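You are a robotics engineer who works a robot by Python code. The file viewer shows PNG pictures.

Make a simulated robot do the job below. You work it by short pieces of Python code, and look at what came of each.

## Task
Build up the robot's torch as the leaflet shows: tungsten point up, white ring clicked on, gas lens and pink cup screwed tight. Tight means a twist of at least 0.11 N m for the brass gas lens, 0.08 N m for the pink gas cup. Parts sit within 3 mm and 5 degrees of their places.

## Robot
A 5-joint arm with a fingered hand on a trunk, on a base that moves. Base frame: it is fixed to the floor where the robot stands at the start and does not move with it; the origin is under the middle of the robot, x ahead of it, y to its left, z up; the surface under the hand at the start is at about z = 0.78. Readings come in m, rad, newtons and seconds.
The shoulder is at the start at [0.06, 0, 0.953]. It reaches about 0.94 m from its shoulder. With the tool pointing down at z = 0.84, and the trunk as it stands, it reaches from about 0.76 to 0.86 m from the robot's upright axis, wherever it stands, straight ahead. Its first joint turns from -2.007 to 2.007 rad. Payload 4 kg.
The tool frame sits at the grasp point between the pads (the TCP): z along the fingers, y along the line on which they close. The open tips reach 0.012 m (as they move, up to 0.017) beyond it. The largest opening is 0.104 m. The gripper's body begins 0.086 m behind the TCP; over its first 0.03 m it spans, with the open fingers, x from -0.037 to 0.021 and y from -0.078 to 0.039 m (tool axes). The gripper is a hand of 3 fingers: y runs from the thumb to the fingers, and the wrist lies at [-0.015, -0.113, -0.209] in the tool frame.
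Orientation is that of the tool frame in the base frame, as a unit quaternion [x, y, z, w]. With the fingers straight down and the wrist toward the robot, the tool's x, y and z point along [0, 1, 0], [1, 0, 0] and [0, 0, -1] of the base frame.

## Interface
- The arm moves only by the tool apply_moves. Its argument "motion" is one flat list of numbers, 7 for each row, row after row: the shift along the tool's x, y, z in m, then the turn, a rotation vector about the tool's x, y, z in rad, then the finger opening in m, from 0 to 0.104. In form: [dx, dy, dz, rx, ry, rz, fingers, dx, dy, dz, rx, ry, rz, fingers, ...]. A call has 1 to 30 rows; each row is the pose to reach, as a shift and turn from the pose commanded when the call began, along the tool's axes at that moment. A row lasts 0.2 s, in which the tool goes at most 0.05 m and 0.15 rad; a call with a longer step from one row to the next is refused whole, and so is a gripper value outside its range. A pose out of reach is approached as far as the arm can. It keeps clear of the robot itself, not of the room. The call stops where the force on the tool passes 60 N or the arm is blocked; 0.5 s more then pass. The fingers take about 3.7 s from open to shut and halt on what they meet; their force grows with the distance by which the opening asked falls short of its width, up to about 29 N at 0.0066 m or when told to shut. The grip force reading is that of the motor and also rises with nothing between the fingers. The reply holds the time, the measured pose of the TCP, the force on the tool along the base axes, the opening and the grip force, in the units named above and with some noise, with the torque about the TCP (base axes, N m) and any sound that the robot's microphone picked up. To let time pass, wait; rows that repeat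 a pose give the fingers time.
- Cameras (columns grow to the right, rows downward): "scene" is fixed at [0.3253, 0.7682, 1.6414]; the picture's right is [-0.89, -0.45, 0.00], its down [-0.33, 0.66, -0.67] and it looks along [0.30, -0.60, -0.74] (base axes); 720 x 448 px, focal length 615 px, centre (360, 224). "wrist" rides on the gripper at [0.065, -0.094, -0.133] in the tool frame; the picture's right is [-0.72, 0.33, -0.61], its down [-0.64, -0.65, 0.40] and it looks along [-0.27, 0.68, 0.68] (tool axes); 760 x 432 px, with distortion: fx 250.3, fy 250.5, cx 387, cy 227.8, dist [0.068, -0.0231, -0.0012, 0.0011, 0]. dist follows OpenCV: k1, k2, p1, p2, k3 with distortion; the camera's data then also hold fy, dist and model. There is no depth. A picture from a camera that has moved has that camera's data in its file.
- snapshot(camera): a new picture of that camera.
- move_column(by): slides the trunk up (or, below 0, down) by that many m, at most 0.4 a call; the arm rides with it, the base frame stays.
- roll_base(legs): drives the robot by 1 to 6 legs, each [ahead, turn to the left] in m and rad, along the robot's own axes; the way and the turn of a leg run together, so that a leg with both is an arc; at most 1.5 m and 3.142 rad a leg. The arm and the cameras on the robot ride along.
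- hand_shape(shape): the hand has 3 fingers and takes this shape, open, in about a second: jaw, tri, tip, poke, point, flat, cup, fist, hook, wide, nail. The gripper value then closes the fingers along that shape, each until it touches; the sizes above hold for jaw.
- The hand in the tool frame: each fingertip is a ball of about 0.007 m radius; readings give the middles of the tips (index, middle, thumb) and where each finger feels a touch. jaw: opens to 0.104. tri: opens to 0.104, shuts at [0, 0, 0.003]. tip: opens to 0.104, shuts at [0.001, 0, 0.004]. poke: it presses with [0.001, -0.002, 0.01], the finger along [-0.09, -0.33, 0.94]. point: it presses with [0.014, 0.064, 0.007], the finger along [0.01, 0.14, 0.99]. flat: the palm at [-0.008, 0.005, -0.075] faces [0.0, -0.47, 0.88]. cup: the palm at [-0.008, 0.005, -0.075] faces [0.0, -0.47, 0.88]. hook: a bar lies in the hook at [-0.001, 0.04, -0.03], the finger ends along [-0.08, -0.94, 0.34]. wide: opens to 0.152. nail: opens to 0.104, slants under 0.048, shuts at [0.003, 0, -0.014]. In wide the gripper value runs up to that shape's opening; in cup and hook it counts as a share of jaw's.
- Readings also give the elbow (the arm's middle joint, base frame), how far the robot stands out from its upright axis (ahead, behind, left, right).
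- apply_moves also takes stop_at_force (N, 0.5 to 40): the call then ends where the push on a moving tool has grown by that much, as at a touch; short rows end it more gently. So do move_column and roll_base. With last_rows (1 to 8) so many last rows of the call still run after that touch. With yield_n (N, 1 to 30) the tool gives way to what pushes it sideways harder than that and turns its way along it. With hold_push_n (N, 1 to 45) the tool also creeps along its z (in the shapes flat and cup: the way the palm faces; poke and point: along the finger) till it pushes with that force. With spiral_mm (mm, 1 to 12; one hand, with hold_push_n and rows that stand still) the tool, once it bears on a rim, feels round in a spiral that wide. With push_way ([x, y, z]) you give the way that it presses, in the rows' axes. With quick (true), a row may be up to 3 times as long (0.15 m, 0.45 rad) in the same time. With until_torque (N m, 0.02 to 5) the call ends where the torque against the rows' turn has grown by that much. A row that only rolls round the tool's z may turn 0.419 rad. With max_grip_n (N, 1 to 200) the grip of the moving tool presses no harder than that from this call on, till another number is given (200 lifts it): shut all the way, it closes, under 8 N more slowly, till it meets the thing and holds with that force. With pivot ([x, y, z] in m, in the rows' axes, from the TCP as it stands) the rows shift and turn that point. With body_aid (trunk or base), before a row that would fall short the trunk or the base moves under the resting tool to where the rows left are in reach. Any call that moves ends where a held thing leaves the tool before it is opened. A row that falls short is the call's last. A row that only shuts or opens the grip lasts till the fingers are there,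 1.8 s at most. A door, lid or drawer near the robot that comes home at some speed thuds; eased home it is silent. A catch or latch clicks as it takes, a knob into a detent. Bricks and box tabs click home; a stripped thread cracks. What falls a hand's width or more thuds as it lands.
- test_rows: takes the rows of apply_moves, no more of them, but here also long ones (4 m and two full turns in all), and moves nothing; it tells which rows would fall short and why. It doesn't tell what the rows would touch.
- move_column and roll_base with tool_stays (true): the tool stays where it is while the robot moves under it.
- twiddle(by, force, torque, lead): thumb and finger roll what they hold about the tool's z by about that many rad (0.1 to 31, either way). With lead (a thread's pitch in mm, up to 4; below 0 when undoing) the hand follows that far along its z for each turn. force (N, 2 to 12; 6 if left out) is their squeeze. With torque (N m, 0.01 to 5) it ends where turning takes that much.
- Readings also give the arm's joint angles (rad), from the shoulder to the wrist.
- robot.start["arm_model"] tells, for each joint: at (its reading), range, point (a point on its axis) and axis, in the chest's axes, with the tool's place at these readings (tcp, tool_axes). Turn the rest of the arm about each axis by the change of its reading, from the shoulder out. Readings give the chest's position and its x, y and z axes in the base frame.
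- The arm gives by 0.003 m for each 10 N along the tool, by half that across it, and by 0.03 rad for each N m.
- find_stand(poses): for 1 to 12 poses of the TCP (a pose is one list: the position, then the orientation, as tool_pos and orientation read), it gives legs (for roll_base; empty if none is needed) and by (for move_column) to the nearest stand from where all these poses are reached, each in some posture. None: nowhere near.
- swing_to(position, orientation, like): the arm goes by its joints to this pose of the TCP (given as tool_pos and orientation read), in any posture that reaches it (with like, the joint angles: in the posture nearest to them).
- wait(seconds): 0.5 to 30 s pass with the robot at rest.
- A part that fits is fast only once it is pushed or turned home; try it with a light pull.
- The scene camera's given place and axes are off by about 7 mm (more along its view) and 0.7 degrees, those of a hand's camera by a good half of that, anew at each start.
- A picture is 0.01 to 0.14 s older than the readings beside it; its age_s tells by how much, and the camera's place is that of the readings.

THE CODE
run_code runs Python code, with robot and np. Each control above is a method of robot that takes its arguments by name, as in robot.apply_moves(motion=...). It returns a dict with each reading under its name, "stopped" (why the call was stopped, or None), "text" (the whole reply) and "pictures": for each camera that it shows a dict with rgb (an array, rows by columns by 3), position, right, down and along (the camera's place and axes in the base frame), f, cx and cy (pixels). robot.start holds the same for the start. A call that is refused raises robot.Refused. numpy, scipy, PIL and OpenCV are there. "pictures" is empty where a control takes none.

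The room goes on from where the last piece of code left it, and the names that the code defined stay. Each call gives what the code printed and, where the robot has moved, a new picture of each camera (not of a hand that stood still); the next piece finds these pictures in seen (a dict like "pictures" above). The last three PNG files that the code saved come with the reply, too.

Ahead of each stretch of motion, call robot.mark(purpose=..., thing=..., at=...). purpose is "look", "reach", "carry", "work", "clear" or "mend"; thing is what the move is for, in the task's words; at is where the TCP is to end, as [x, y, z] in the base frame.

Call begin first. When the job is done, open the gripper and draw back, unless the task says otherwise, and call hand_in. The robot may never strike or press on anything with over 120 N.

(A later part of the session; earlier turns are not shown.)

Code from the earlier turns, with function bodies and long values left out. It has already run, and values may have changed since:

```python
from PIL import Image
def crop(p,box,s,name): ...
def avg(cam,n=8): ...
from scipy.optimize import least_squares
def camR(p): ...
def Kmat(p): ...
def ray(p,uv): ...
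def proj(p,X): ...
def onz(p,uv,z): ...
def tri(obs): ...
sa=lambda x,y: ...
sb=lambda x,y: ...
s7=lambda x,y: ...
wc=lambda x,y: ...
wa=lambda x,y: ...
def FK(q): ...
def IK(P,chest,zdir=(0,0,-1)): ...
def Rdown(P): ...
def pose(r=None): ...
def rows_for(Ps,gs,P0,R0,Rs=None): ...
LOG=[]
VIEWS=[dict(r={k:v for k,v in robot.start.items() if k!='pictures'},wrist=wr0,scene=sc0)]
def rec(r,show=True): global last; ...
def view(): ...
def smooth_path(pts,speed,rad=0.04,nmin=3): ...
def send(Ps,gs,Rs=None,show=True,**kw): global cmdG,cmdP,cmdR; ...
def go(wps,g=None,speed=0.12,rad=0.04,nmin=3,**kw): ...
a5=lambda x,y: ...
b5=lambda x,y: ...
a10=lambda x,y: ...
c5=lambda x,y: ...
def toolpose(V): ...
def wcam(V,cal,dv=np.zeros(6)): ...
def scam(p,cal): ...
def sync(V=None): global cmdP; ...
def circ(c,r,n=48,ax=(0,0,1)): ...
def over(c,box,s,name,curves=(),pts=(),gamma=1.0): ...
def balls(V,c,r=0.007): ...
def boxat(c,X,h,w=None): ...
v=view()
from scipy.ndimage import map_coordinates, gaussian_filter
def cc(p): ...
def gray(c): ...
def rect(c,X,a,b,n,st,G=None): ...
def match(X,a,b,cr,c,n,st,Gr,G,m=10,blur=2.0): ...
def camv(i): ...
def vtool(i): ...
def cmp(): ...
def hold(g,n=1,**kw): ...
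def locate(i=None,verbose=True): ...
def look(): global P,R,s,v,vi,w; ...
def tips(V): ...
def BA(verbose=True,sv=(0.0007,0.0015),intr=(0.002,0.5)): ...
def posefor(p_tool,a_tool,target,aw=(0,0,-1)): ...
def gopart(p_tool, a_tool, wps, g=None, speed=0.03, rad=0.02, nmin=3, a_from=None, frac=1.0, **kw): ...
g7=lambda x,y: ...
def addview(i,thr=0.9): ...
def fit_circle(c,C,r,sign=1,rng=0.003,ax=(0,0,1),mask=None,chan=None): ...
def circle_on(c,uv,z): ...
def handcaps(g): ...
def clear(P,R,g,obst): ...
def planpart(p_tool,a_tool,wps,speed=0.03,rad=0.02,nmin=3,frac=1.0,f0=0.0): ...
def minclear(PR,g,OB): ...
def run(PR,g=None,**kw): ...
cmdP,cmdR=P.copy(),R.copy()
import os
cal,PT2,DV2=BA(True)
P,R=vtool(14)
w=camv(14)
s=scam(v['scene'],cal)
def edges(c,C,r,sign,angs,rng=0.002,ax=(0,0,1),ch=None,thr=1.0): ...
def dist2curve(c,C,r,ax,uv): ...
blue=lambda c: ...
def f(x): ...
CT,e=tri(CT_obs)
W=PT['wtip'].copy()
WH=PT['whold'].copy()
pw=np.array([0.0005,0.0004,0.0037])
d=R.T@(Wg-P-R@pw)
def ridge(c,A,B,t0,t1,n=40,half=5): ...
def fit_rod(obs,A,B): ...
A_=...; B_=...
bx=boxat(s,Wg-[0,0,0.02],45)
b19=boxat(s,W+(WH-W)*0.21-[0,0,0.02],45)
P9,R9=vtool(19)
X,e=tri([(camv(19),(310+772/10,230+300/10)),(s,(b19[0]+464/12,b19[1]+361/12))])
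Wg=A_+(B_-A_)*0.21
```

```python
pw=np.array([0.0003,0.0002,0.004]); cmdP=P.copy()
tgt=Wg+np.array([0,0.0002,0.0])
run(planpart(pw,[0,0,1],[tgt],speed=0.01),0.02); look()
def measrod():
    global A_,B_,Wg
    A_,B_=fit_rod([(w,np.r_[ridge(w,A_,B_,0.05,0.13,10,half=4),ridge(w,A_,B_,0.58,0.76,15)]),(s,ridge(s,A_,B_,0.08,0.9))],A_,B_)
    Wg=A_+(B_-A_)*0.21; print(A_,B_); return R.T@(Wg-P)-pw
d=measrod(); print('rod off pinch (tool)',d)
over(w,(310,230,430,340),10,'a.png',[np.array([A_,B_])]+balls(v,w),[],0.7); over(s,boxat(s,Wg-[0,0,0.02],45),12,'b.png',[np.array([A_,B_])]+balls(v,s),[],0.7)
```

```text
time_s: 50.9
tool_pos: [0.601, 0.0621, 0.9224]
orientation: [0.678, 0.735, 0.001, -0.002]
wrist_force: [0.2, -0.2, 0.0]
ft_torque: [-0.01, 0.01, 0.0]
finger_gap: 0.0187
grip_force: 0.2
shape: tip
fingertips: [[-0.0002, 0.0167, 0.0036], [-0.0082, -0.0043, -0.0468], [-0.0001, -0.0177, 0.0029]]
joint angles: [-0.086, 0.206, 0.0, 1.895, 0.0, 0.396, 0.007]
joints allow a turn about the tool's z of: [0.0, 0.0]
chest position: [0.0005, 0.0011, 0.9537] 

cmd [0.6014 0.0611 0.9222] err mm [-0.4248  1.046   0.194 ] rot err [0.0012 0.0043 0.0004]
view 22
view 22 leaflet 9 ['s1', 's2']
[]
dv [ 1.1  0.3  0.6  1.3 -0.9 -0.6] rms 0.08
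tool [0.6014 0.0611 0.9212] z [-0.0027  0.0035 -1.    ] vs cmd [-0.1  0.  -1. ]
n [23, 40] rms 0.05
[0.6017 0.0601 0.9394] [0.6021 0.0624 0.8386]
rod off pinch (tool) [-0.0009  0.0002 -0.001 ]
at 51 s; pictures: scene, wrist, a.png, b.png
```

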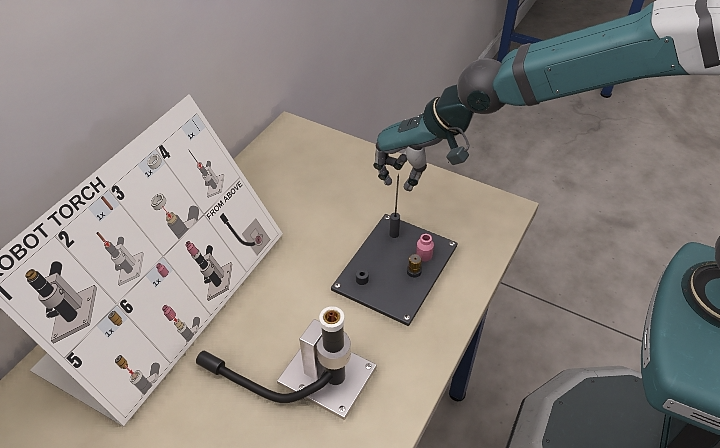

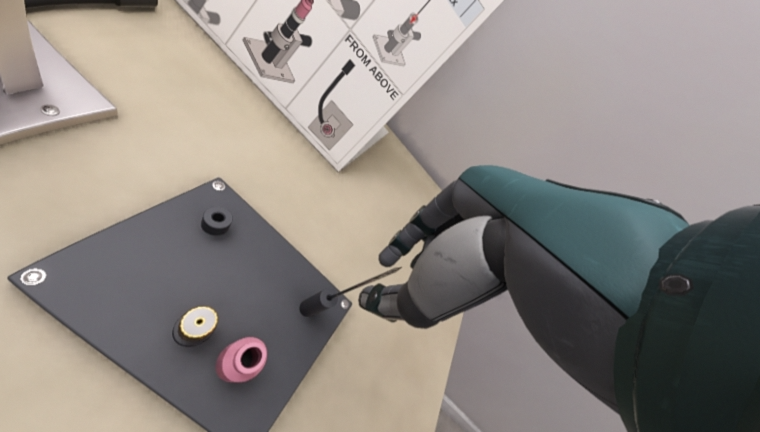

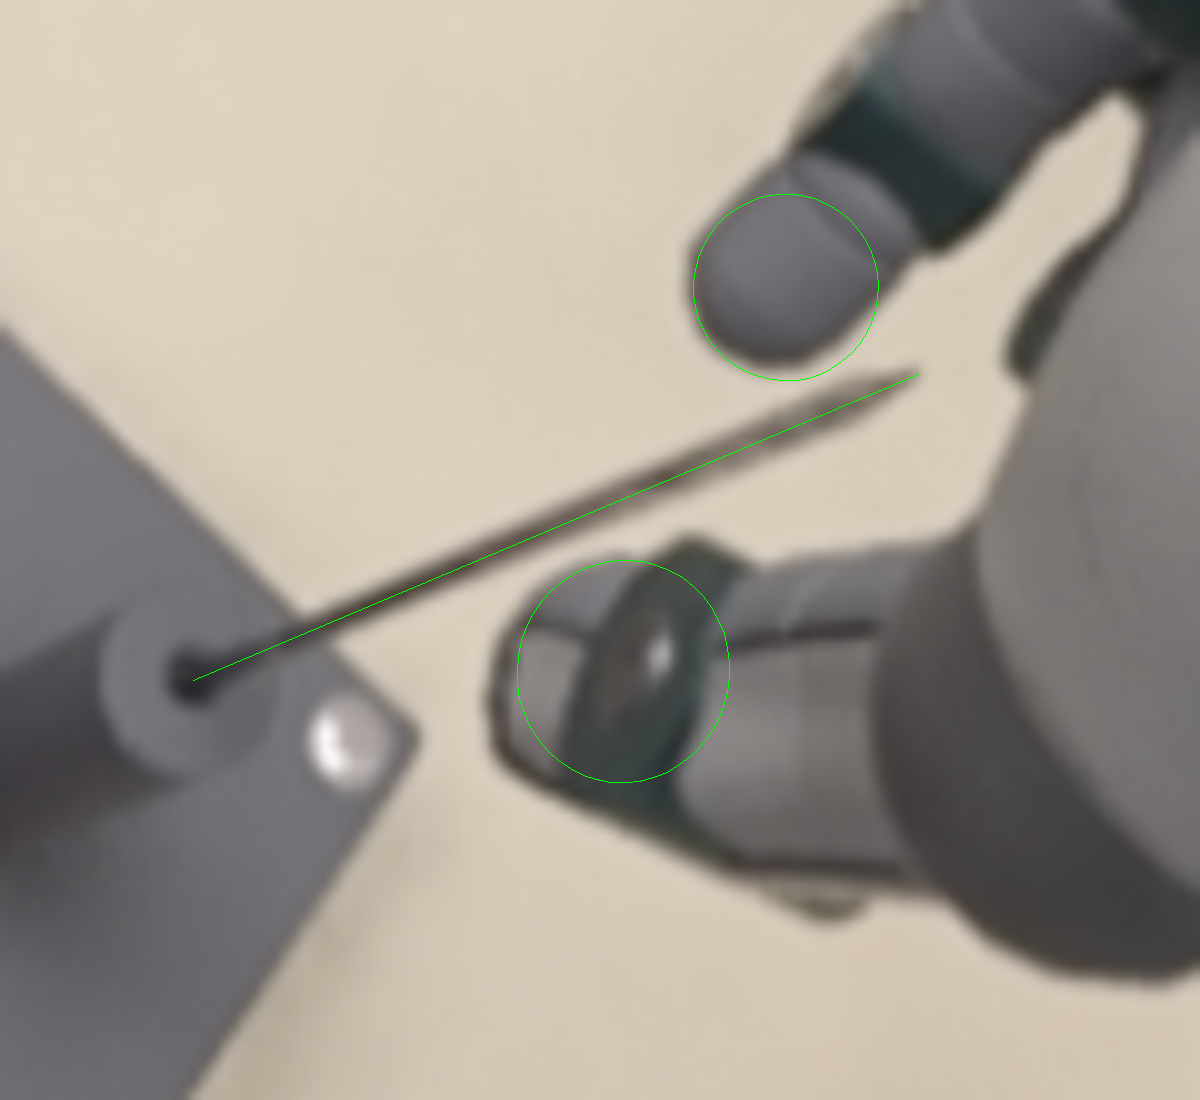

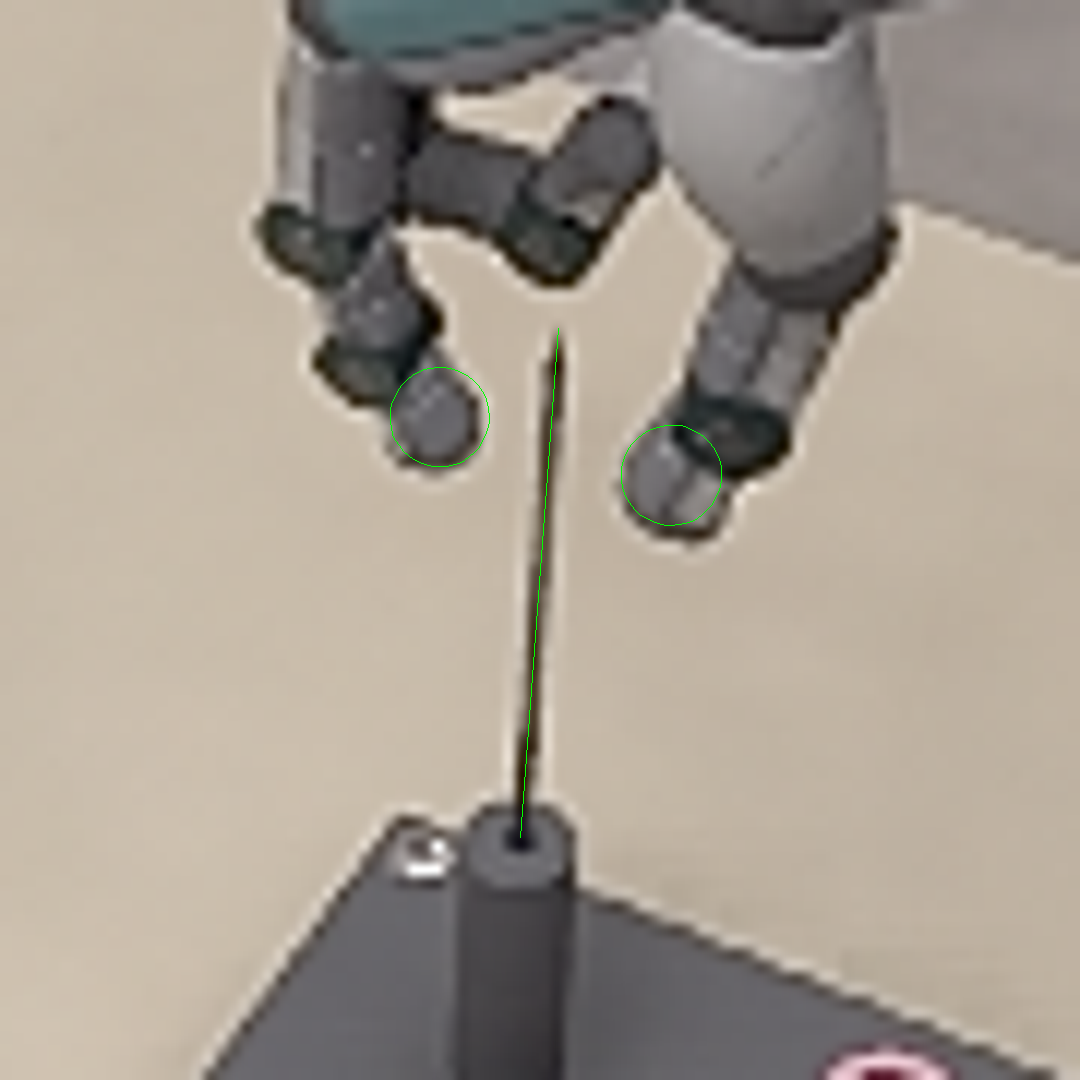

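```python
Pq=cmdP+cmdR@np.array([-0.0004,0,0])
send([Pq]*3,[0.0]*3,[cmdR]*3,max_grip_n=5); look()
over(w,(310,230,430,340),10,'a.png',[np.array([A_,B_])]+balls(v,w),[],0.7); over(s,boxat(s,Wg-[0,0,0.02],45),12,'b.png',[np.array([A_,B_])]+balls(v,s),[],0.7)
```

```text
time_s: 52.4
tool_pos: [0.6016, 0.0618, 0.9209]
orientation: [0.678, 0.735, 0.001, -0.002]
wrist_force: [2.6, 1.6, 0.3]
mean force: [1.13, 0.54, 0.2]
ft_torque: [0.03, -0.03, -0.04]
finger_gap: 0.0
grip_force: 4.8
shape: tip
fingertips: [[0.0022, 0.0044, 0.0043], [-0.007, -0.0038, -0.0522], [0.0003, -0.0094, 0.0032]]
touch: [[0.0012, 0.0003, 0.0034], -, [0.0017, -0.0034, 0.0028]]
joint angles: [-0.084, 0.208, 0.0, 1.894, 0.0, 0.396, 0.005]
joints allow a turn about the tool's z of: [0.0, 0.0]
chest position: [0.0006, 0.0012, 0.9537] 

cmd [0.6015 0.0607 0.9222] err mm [ 0.1429  1.1447 -1.306 ] rot err [0.0012 0.0043 0.0004]
view 23
view 23 leaflet 9 ['s1', 's2']
[]
dv [ 0.5  0.7  1.1  0.1 -0.6 -0.8] rms 0.07
tool [0.6022 0.0604 0.921 ] z [-0.0031  0.0025 -1.    ] vs cmd [ 0.7 -0.3 -1.2]
at 52 s; pictures: scene, wrist, a.png, b.png
```

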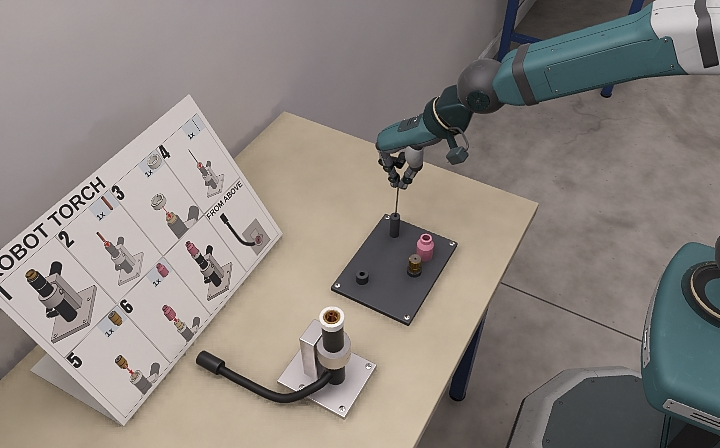

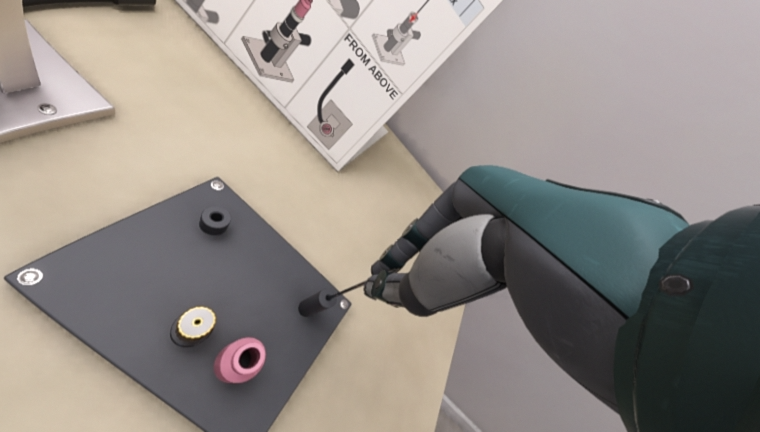

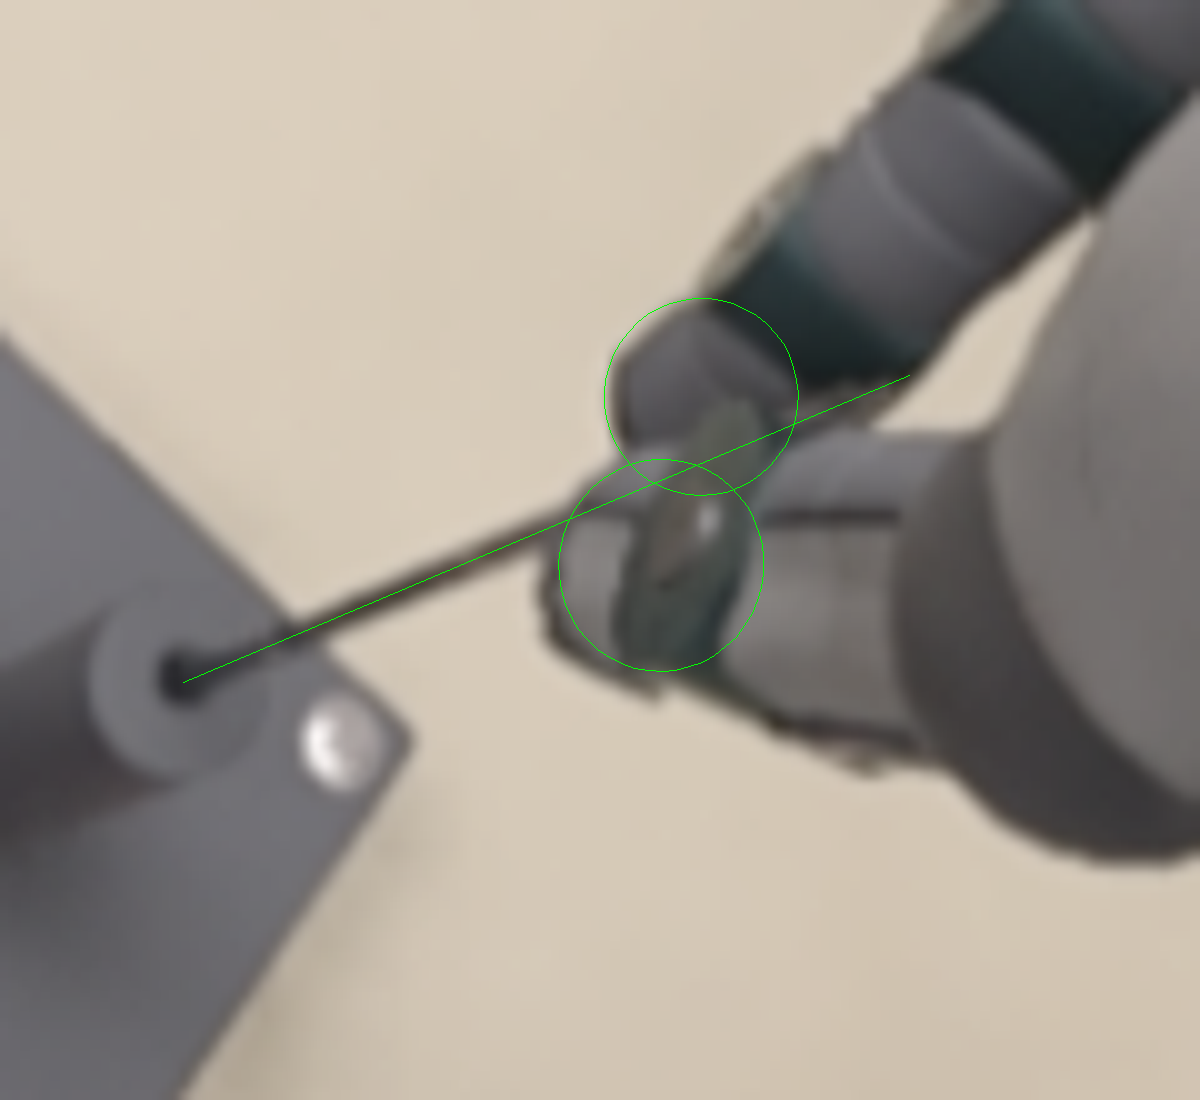

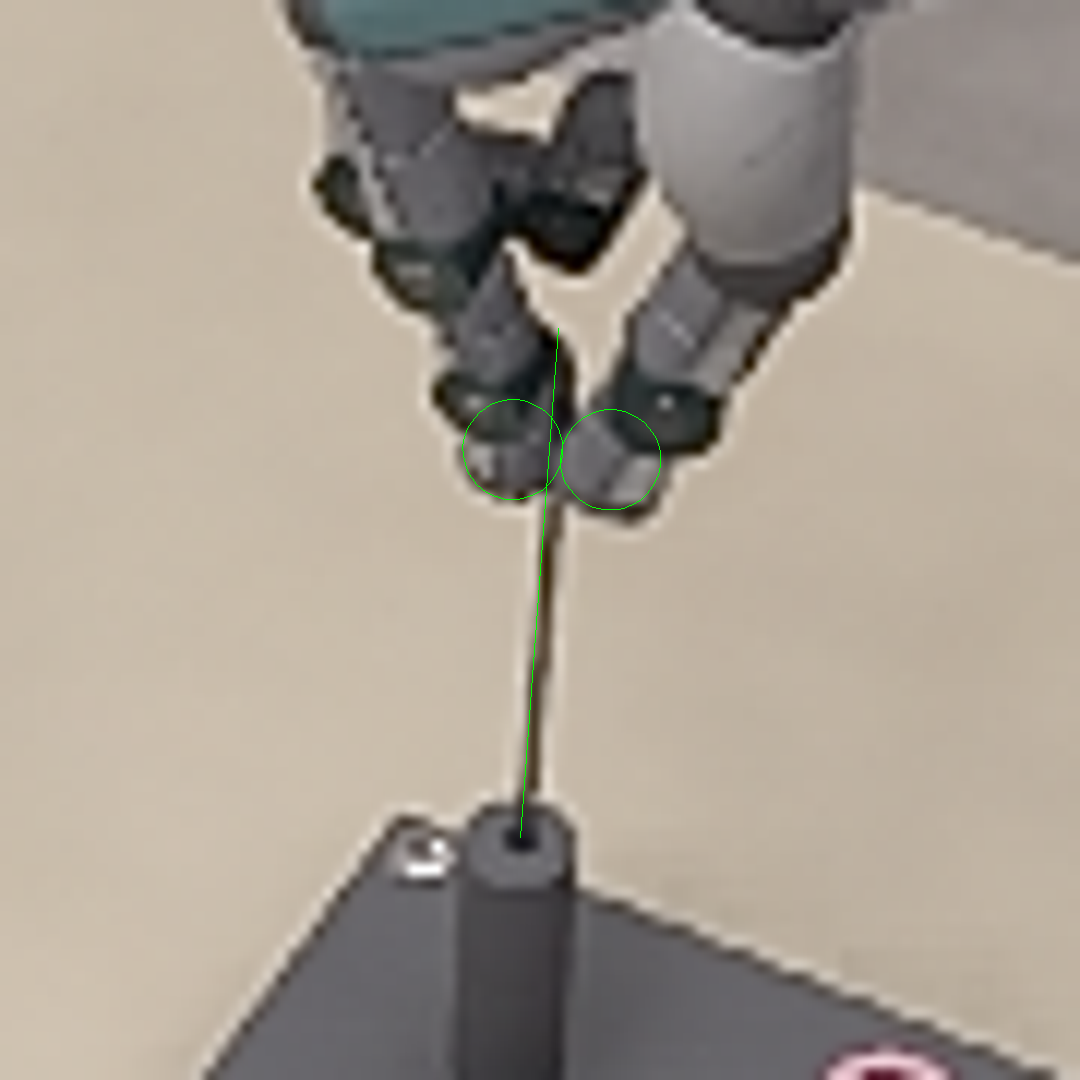

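```python
robot.mark(purpose='carry',thing='tungsten',at=[CT[0],CT[1],0.985])
cmdP=P.copy()
run(planpart([0,0,0],[0,0,1],[cmdP+[0.0006,0.0003,0.035]],speed=0.035)); look()
A_=A_+[0,0,0.035]
for it in range(2): A_,B_=fit_rod([(w,ridge(w,A_,B_,0.35,0.8,30)),(s,ridge(s,A_,B_,0.3,0.9))],A_,B_)
print(A_,B_,R.T@(A_-P),R.T@(B_-P))
over(w,(290,230,430,340),9,'a.png',[np.array([A_,B_])]+balls(v,w),[],0.7); over(s,boxat(s,Wg-[0,0,0.0],45),12,'b.png',[np.array([A_,B_])]+balls(v,s),[],0.7)
```

```text
time_s: 54.1
tool_pos: [0.5999, 0.0608, 0.9554]
orientation: [0.678, 0.735, 0.001, -0.002]
wrist_force: [0.2, 0.3, -0.3]
ft_torque: [0.05, 0.0, 0.0]
finger_gap: 0.0
grip_force: 2.8
shape: tip
fingertips: [[0.0022, 0.0044, 0.0043], [-0.0077, -0.0044, -0.0544], [-0.0016, -0.0059, 0.0042]]
joint angles: [-0.084, 0.168, 0.0, 1.84, 0.0, 0.49, 0.005]
joints allow a turn about the tool's z of: [0.0, 0.0]
chest position: [0.0004, 0.0011, 0.9537] 

cmd [0.6028 0.0607 0.956 ] err mm [-2.8856  0.0999 -0.616 ] rot err [ 0.0012  0.0043 -0.0005]
view 24
view 24 leaflet 18 ['s1', 's2', 's4', 't3']
[]
dv [ 0.7 -1.2  0.1  0.1 -0.4 -0.6] rms 0.16
tool [0.6009 0.0602 0.9567] z [-0.0041  0.0023 -1.    ] vs cmd [-1.9 -0.5  0.7]
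n [15, 40] rms 0.07
n [26, 40] rms 0.05
[0.5995 0.0656 0.9744] [0.6017 0.0632 0.8386] [ 0.0055 -0.001  -0.0176] [0.0026 0.0015 0.1181]
at 55 s; pictures: scene, wrist, a.png, b.png
```

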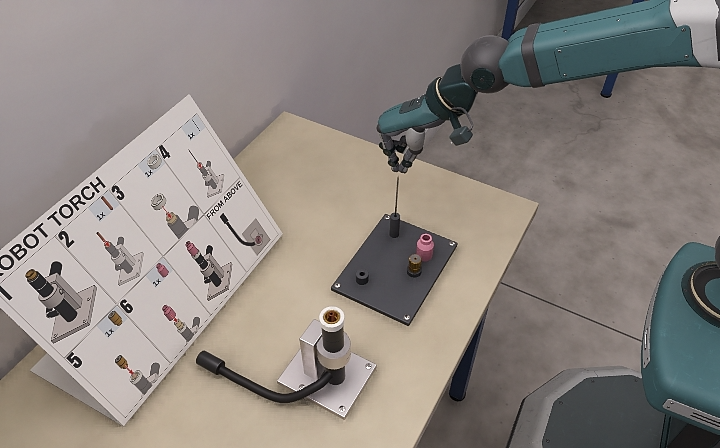

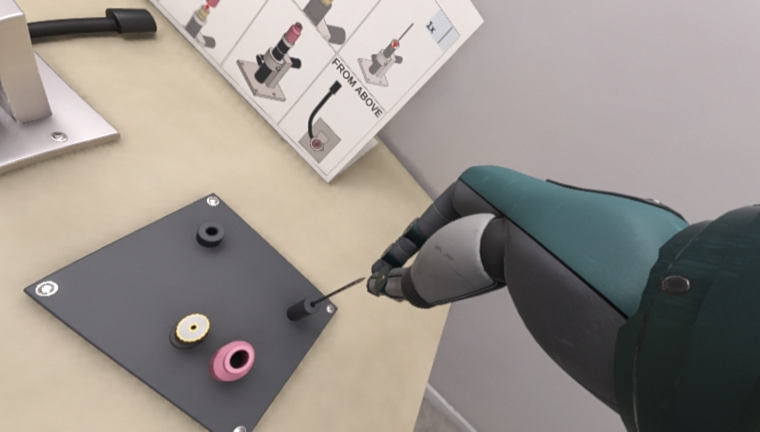

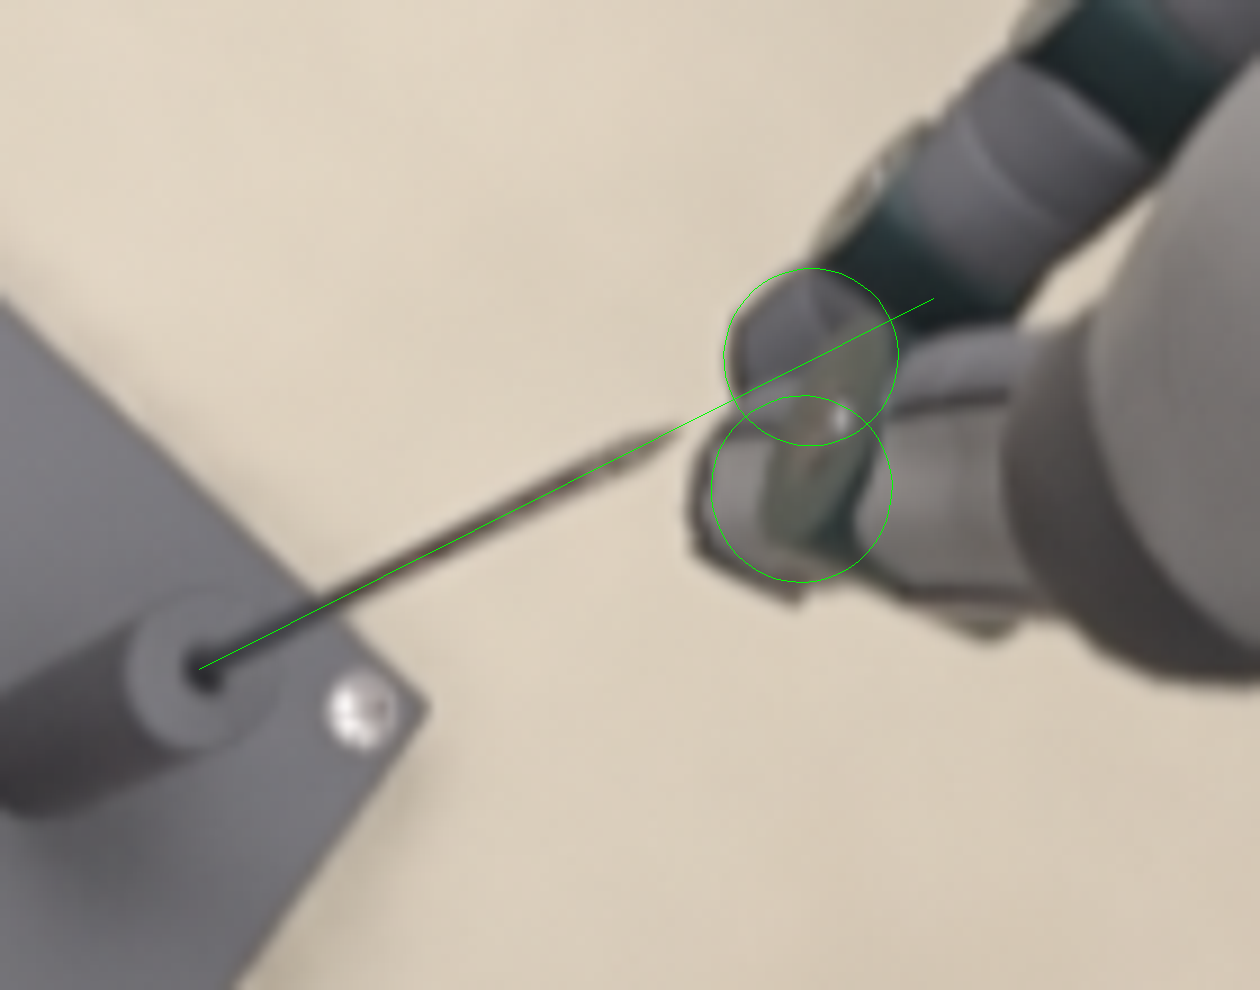

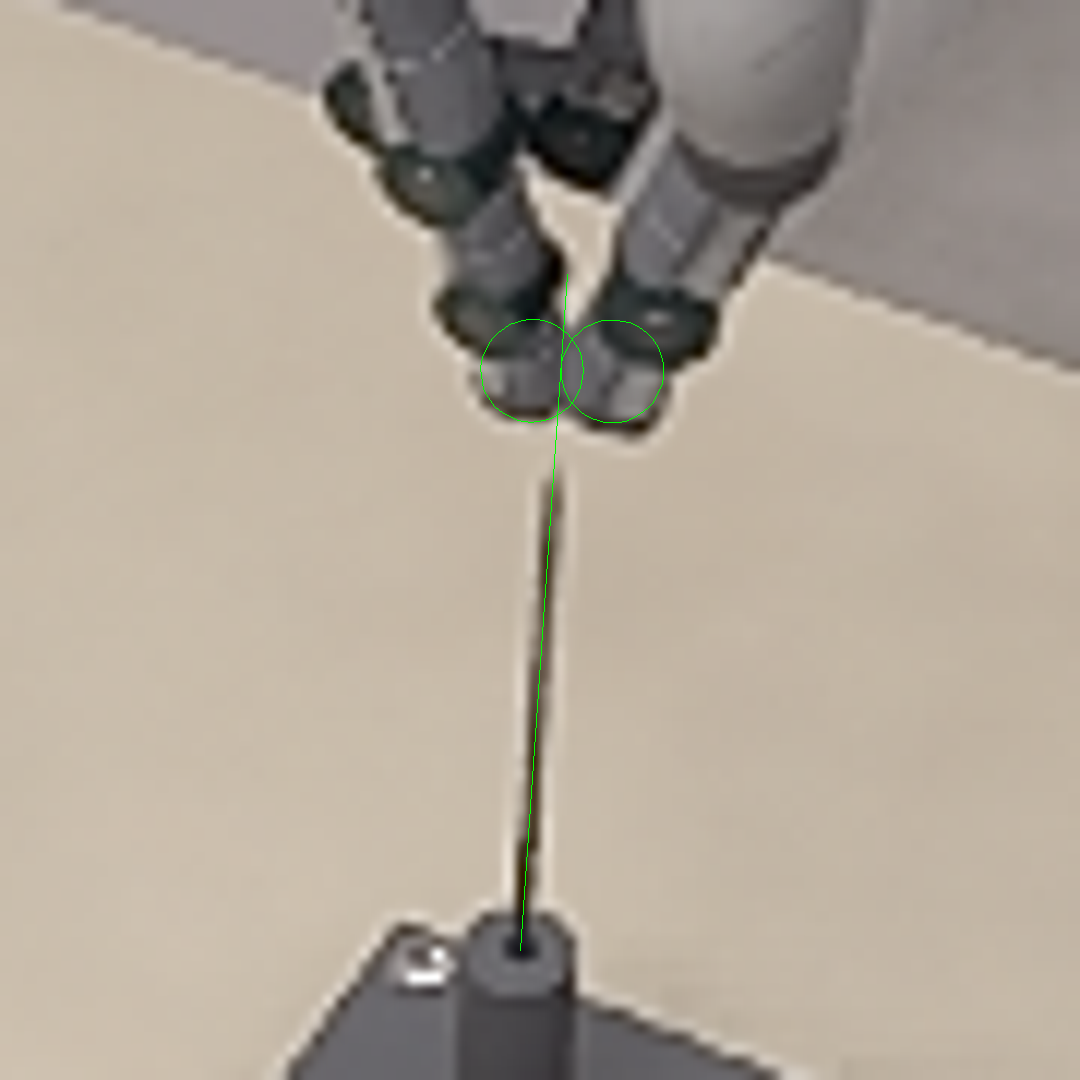

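```python
A24=B_+(A_-B_)*(0.9394-B_[2])/(A_[2]-B_[2]); B24=B_.copy(); print('now',A24,B24)
for i in (19,20,23):
    wi=camv(i); si=scam(VIEWS[i]['scene'],cal); Pi,Ri=vtool(i); a,b=(W.copy(),WH.copy()) if i==19 else (np.array([0.6012,0.0605,0.9394]),np.array([0.602,0.0626,0.8386]))
    for it in range(2): a,b=fit_rod([(wi,ridge(wi,a,b,0.5,0.76,20)),(si,ridge(si,a,b,0.42,0.88))],a,b)
    g=a+(b-a)*0.21; print(i,a,b,'in tool',Ri.T@(g-Pi),'world',g)
im=Image.new('RGB',(1440,960))
for j,i in enumerate((20,23,24)):
    wi=camv(i); si=scam(VIEWS[i]['scene'],cal)
    over(wi,(355,240,415,300),8,'t.png',gamma=0.55); im.paste(Image.open('t.png'),(480*j,0))
    over(si,boxat(si,vtool(i)[0]+[0,0,0.01],24),10,'t.png',gamma=0.55); im.paste(Image.open('t.png'),(480*j,480))
os.remove('t.png'); im.save('a.png')
```

```text
now [0.6001 0.065  0.9394] [0.6017 0.0632 0.8386]
n [17, 40] rms 0.04
n [17, 40] rms 0.04
19 [0.6014 0.0637 0.9394] [0.6025 0.0624 0.8386] in tool [0.0016 0.0013 0.0151] world [0.6016 0.0634 0.9182]
n [18, 40] rms 0.04
n [18, 40] rms 0.04
20 [0.6023 0.0606 0.9394] [0.6022 0.0622 0.8386] in tool [-0.003   0.0005  0.0047] world [0.6023 0.0609 0.9182]
n [18, 40] rms 0.06
n [17, 40] rms 0.06
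23 [0.5999 0.0608 0.9394] [0.6013 0.0628 0.8386] in tool [ 0.001  -0.0019  0.0028] world [0.6002 0.0612 0.9182]
at 55 s; pictures: a.png
```

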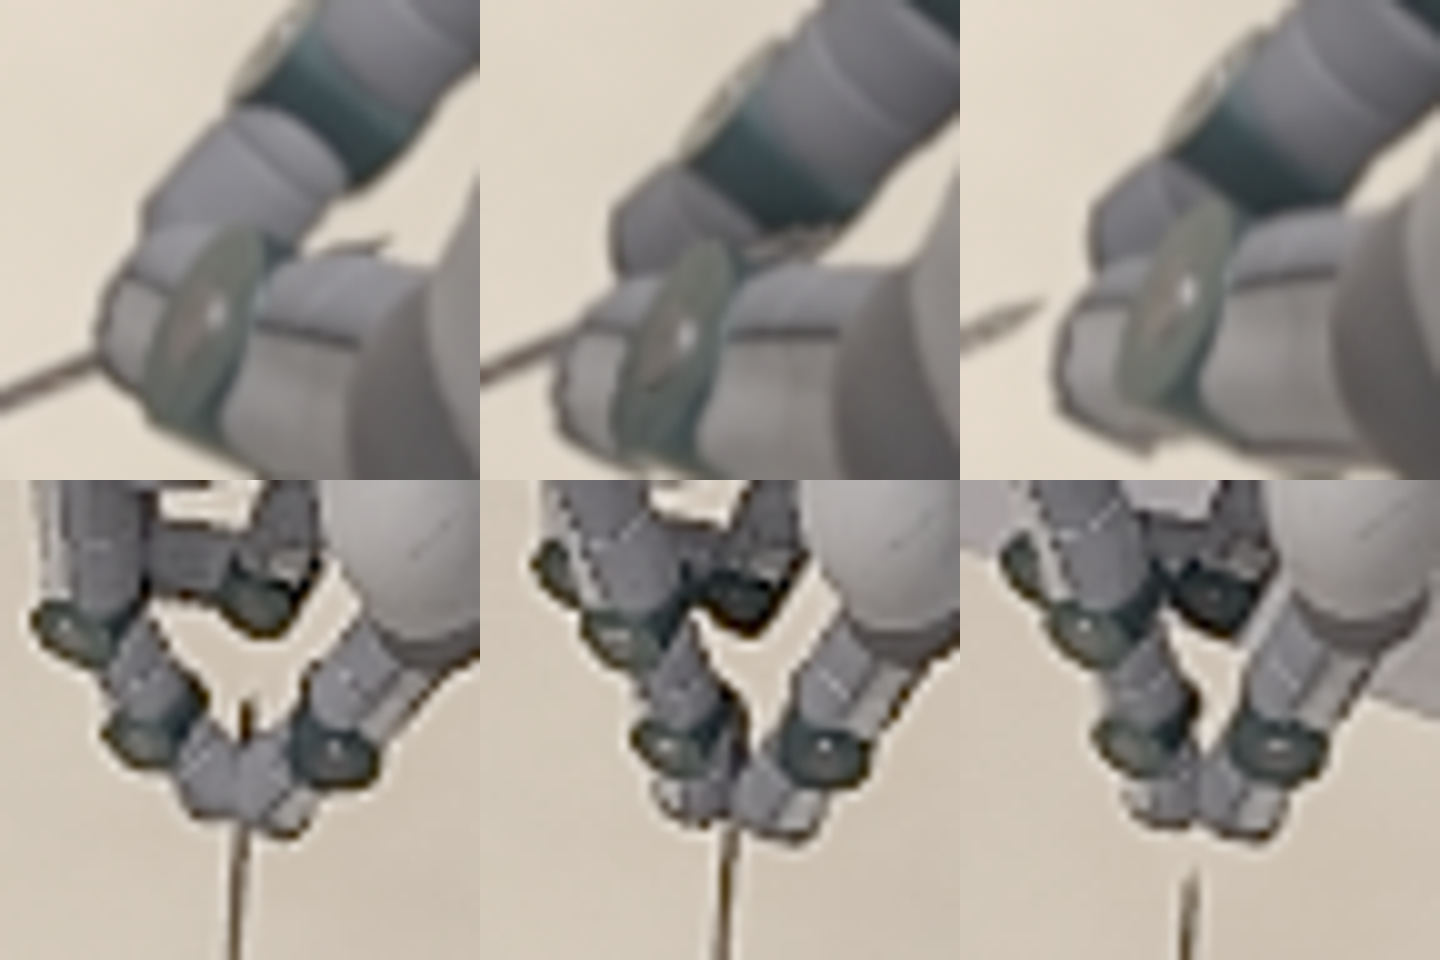

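```python
A_,B_=A24.copy(),B24.copy(); Wg=A_+(B_-A_)*0.21
pw=np.array([0.0008,-0.0019,0.0035]); tgt=np.array([0.6021,Wg[1]+0.0001,0.9182])
robot.mark(purpose='mend',thing='tungsten',at=[0.604,0.064,0.9217])
cmdP=P.copy()
PR=planpart(pw,[0,0,1],[tgt+[0,0,0.024],tgt],speed=0.022,rad=0.006)
run(PR,0.02); look()
d=measrod(); print('rod off pinch (tool)',d,'pinch world',P+R@pw)
over(w,(310,230,430,340),10,'a.png',[np.array([A_,B_])]+balls(v,w),[P+R@pw],0.7); over(s,boxat(s,Wg-[0,0,0.02],45),12,'b.png',[np.array([A_,B_])]+balls(v,s),[P+R@pw],0.7)
```

```text
time_s: 56.9
tool_pos: [0.6041, 0.0639, 0.9211]
orientation: [0.678, 0.735, 0.002, -0.003]
wrist_force: [-0.4, 0.5, -0.2]
ft_torque: [0.01, 0.03, 0.03]
finger_gap: 0.021
grip_force: 0.1
shape: tip
fingertips: [[-0.0003, 0.0176, 0.0043], [-0.0077, -0.0038, -0.047], [0.0001, -0.0178, 0.0035]]
joint angles: [-0.091, 0.215, 0.0, 1.885, 0.0, 0.398, 0.01]
joints allow a turn about the tool's z of: [0.0, 0.0]
chest position: [0.0003, 0.0011, 0.9537] 

cmd [0.6041 0.0641 0.9217] err mm [ 0.0382 -0.1877 -0.6   ] rot err [0.0011 0.0071 0.0055]
view 25
view 25 leaflet 11 ['s1', 's2', 't3']
[]
dv [ 0.8 -0.5  1.5  1.1 -0.2 -0.8] rms 0.1
tool [0.604  0.064  0.9217] z [-0.0046  0.0054 -1.    ] vs cmd [-0.  -0.1 -0. ]
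n [21, 40] rms 0.08
[0.6    0.0648 0.9394] [0.6017 0.0635 0.8386]
rod off pinch (tool) [ 0.     -0.0017 -0.    ] pinch world [0.602  0.0647 0.9182]
at 57 s; pictures: scene, wrist, a.png, b.png
```

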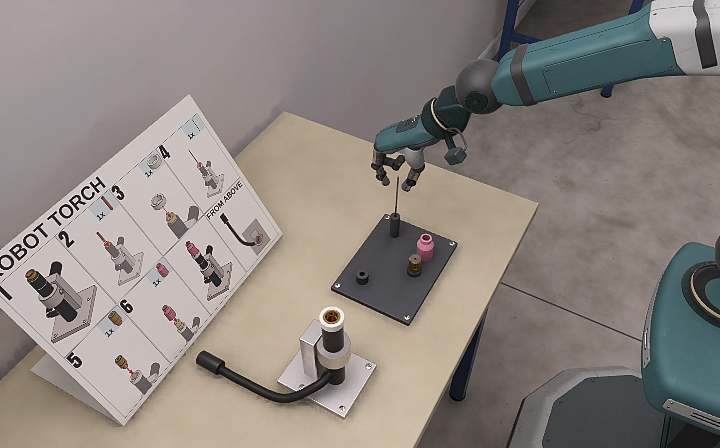

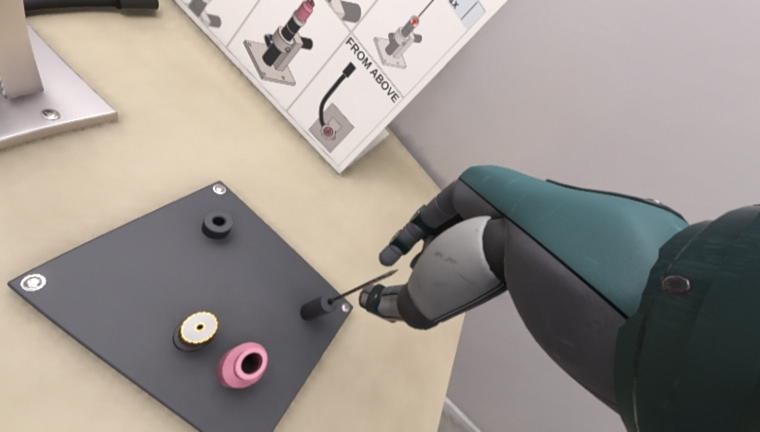

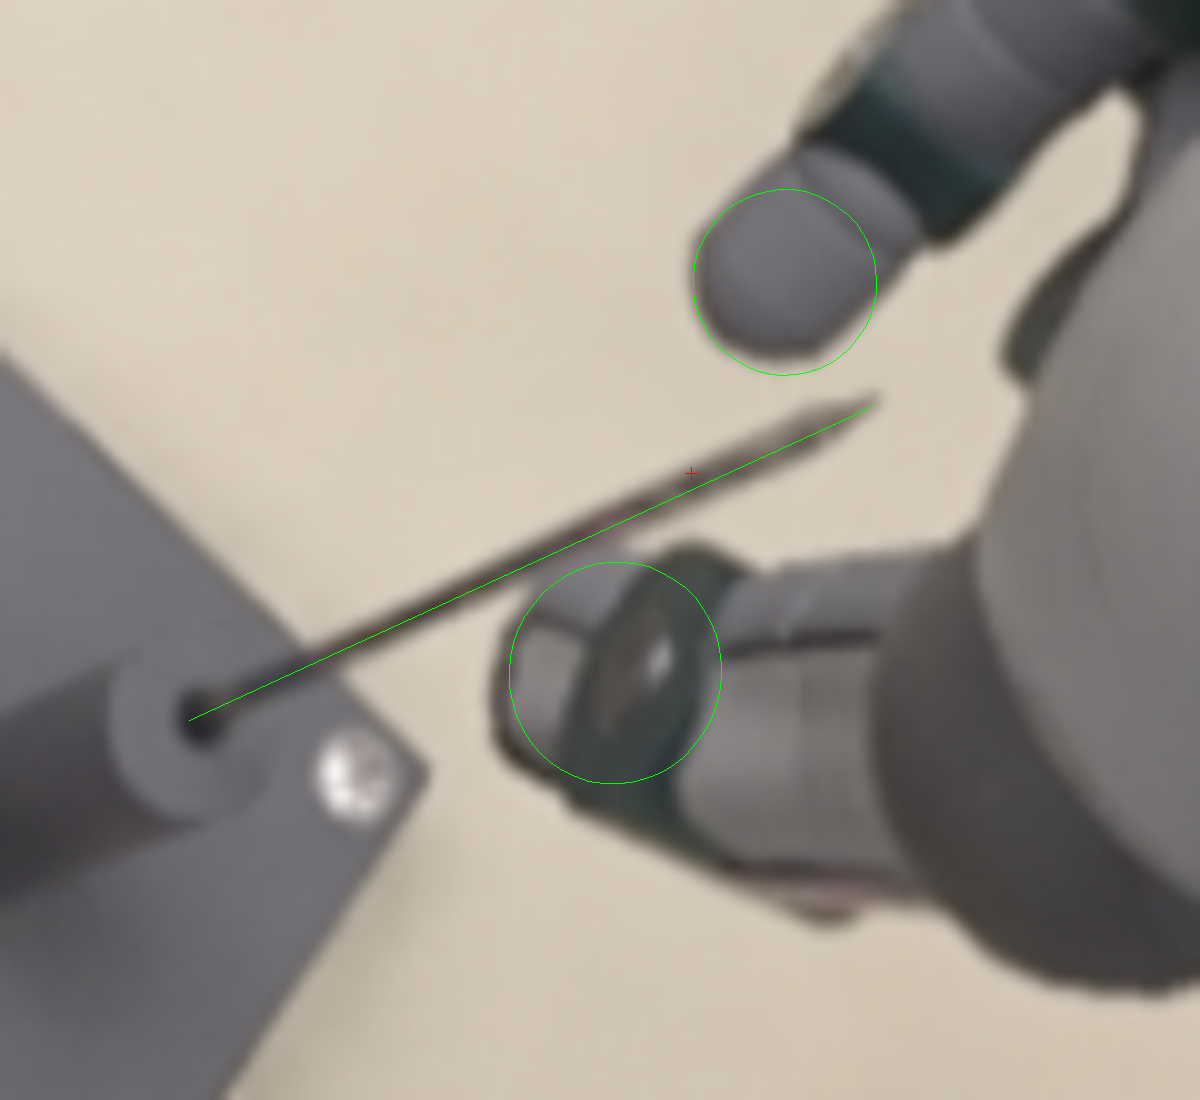

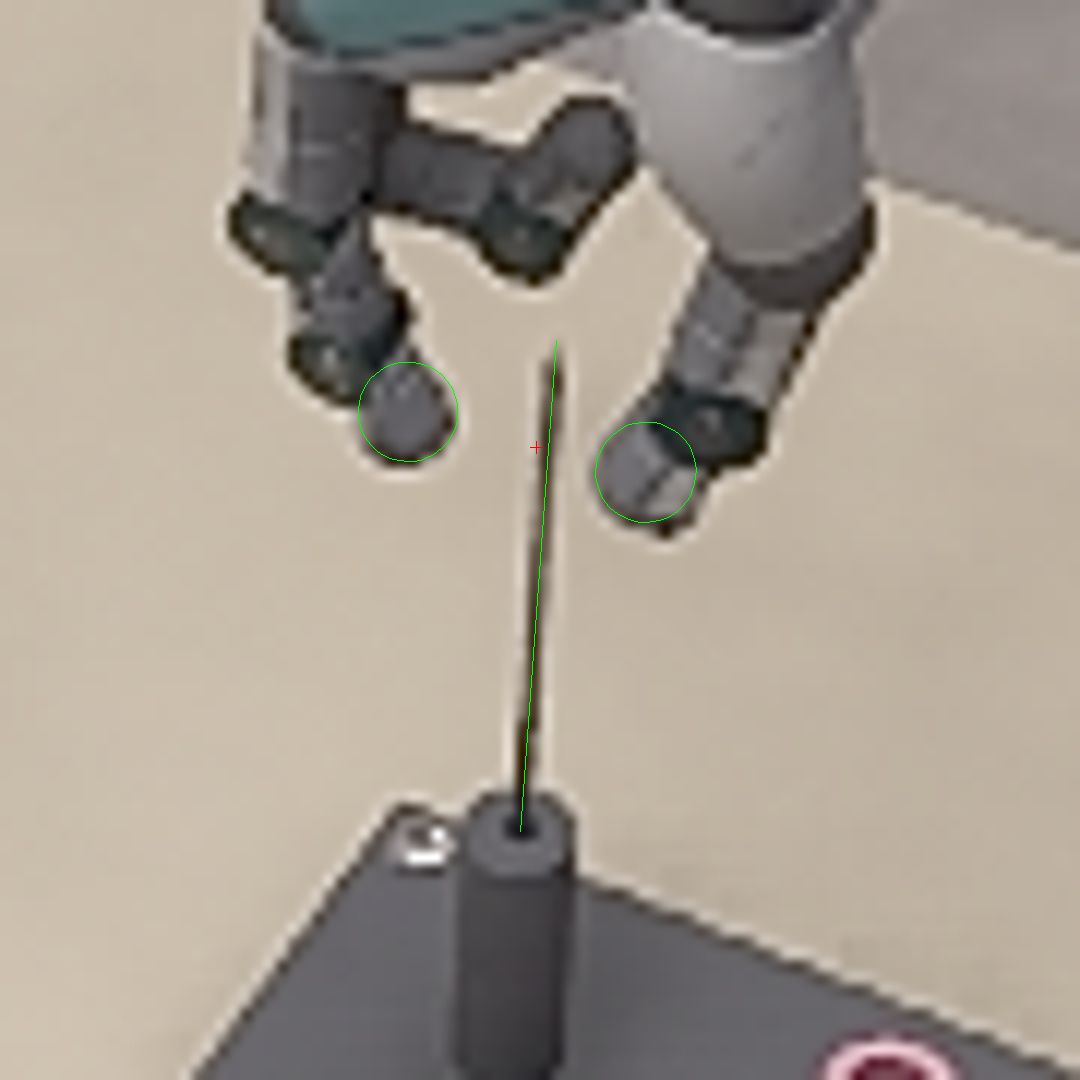

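```python
cmdP=P.copy(); Pq=cmdP+cmdR@np.array([0.0003,0,0])
send([Pq]*4,[0.0]*4,[cmdR]*4,max_grip_n=5); look()
def measrod2(t0=0.5,t1=0.76,s0=0.42,s1=0.88):
    global A_,B_
    for it in range(2): A_,B_=fit_rod([(w,ridge(w,A_,B_,t0,t1,25)),(s,ridge(s,A_,B_,s0,s1))],A_,B_)
    a,b=R.T@(A_-P),R.T@(B_-P); dd=(b-a)/(b-a)[2]; g=a+dd*(0.0035-a[2]); print(A_,B_,'at pinch (tool)',g,'slope',dd,'world',P+R@g); return g,dd
g,dd=measrod2()
over(w,(310,230,430,340),10,'a.png',[np.array([A_,B_])]+balls(v,w),[],0.7); over(s,boxat(s,Wg-[0,0,0.02],45),12,'b.png',[np.array([A_,B_])]+balls(v,s),[],0.7)
```

```text
time_s: 59.1
tool_pos: [0.6027, 0.0662, 0.9213]
orientation: [0.678, 0.735, 0.002, -0.003]
wrist_force: [-1.6, 4.3, 0.6]
mean force: [-1.28, 3.5, 0.17]
ft_torque: [0.01, 0.02, -0.03]
finger_gap: 0.0001
grip_force: 5.3
shape: tip
fingertips: [[0.0028, -0.0017, 0.0028], [-0.0087, -0.0023, -0.0578], [-0.002, -0.0093, 0.0039]]
joint angles: [-0.091, 0.215, 0.0, 1.885, 0.0, 0.4, 0.012]
joints allow a turn about the tool's z of: [0.0, 0.0]
chest position: [0.0003, 0.0014, 0.9537] 

cmd [0.604  0.0643 0.9217] err mm [-1.296   1.8892 -0.3673] rot err [0.0011 0.0071 0.0055]
view 26
view 26 leaflet 11 ['s1', 's2', 't3']
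[]
dv [-0.4 -0.7  0.8 -0.3  0.1 -1.1] rms 0.08
tool [0.6034 0.0648 0.9212] z [-0.0043  0.0061 -1.    ] vs cmd [-0.6  0.5 -0.4]
n [20, 40] rms 0.05
n [23, 40] rms 0.05
[0.6029 0.0606 0.9394] [0.6026 0.0621 0.8386] at pinch (tool) [-0.0038 -0.0009  0.0035] slope [0.0081 0.0024 1.    ] world [0.6028 0.0609 0.9177]
at 59 s; pictures: scene, wrist, a.png, b.png
```

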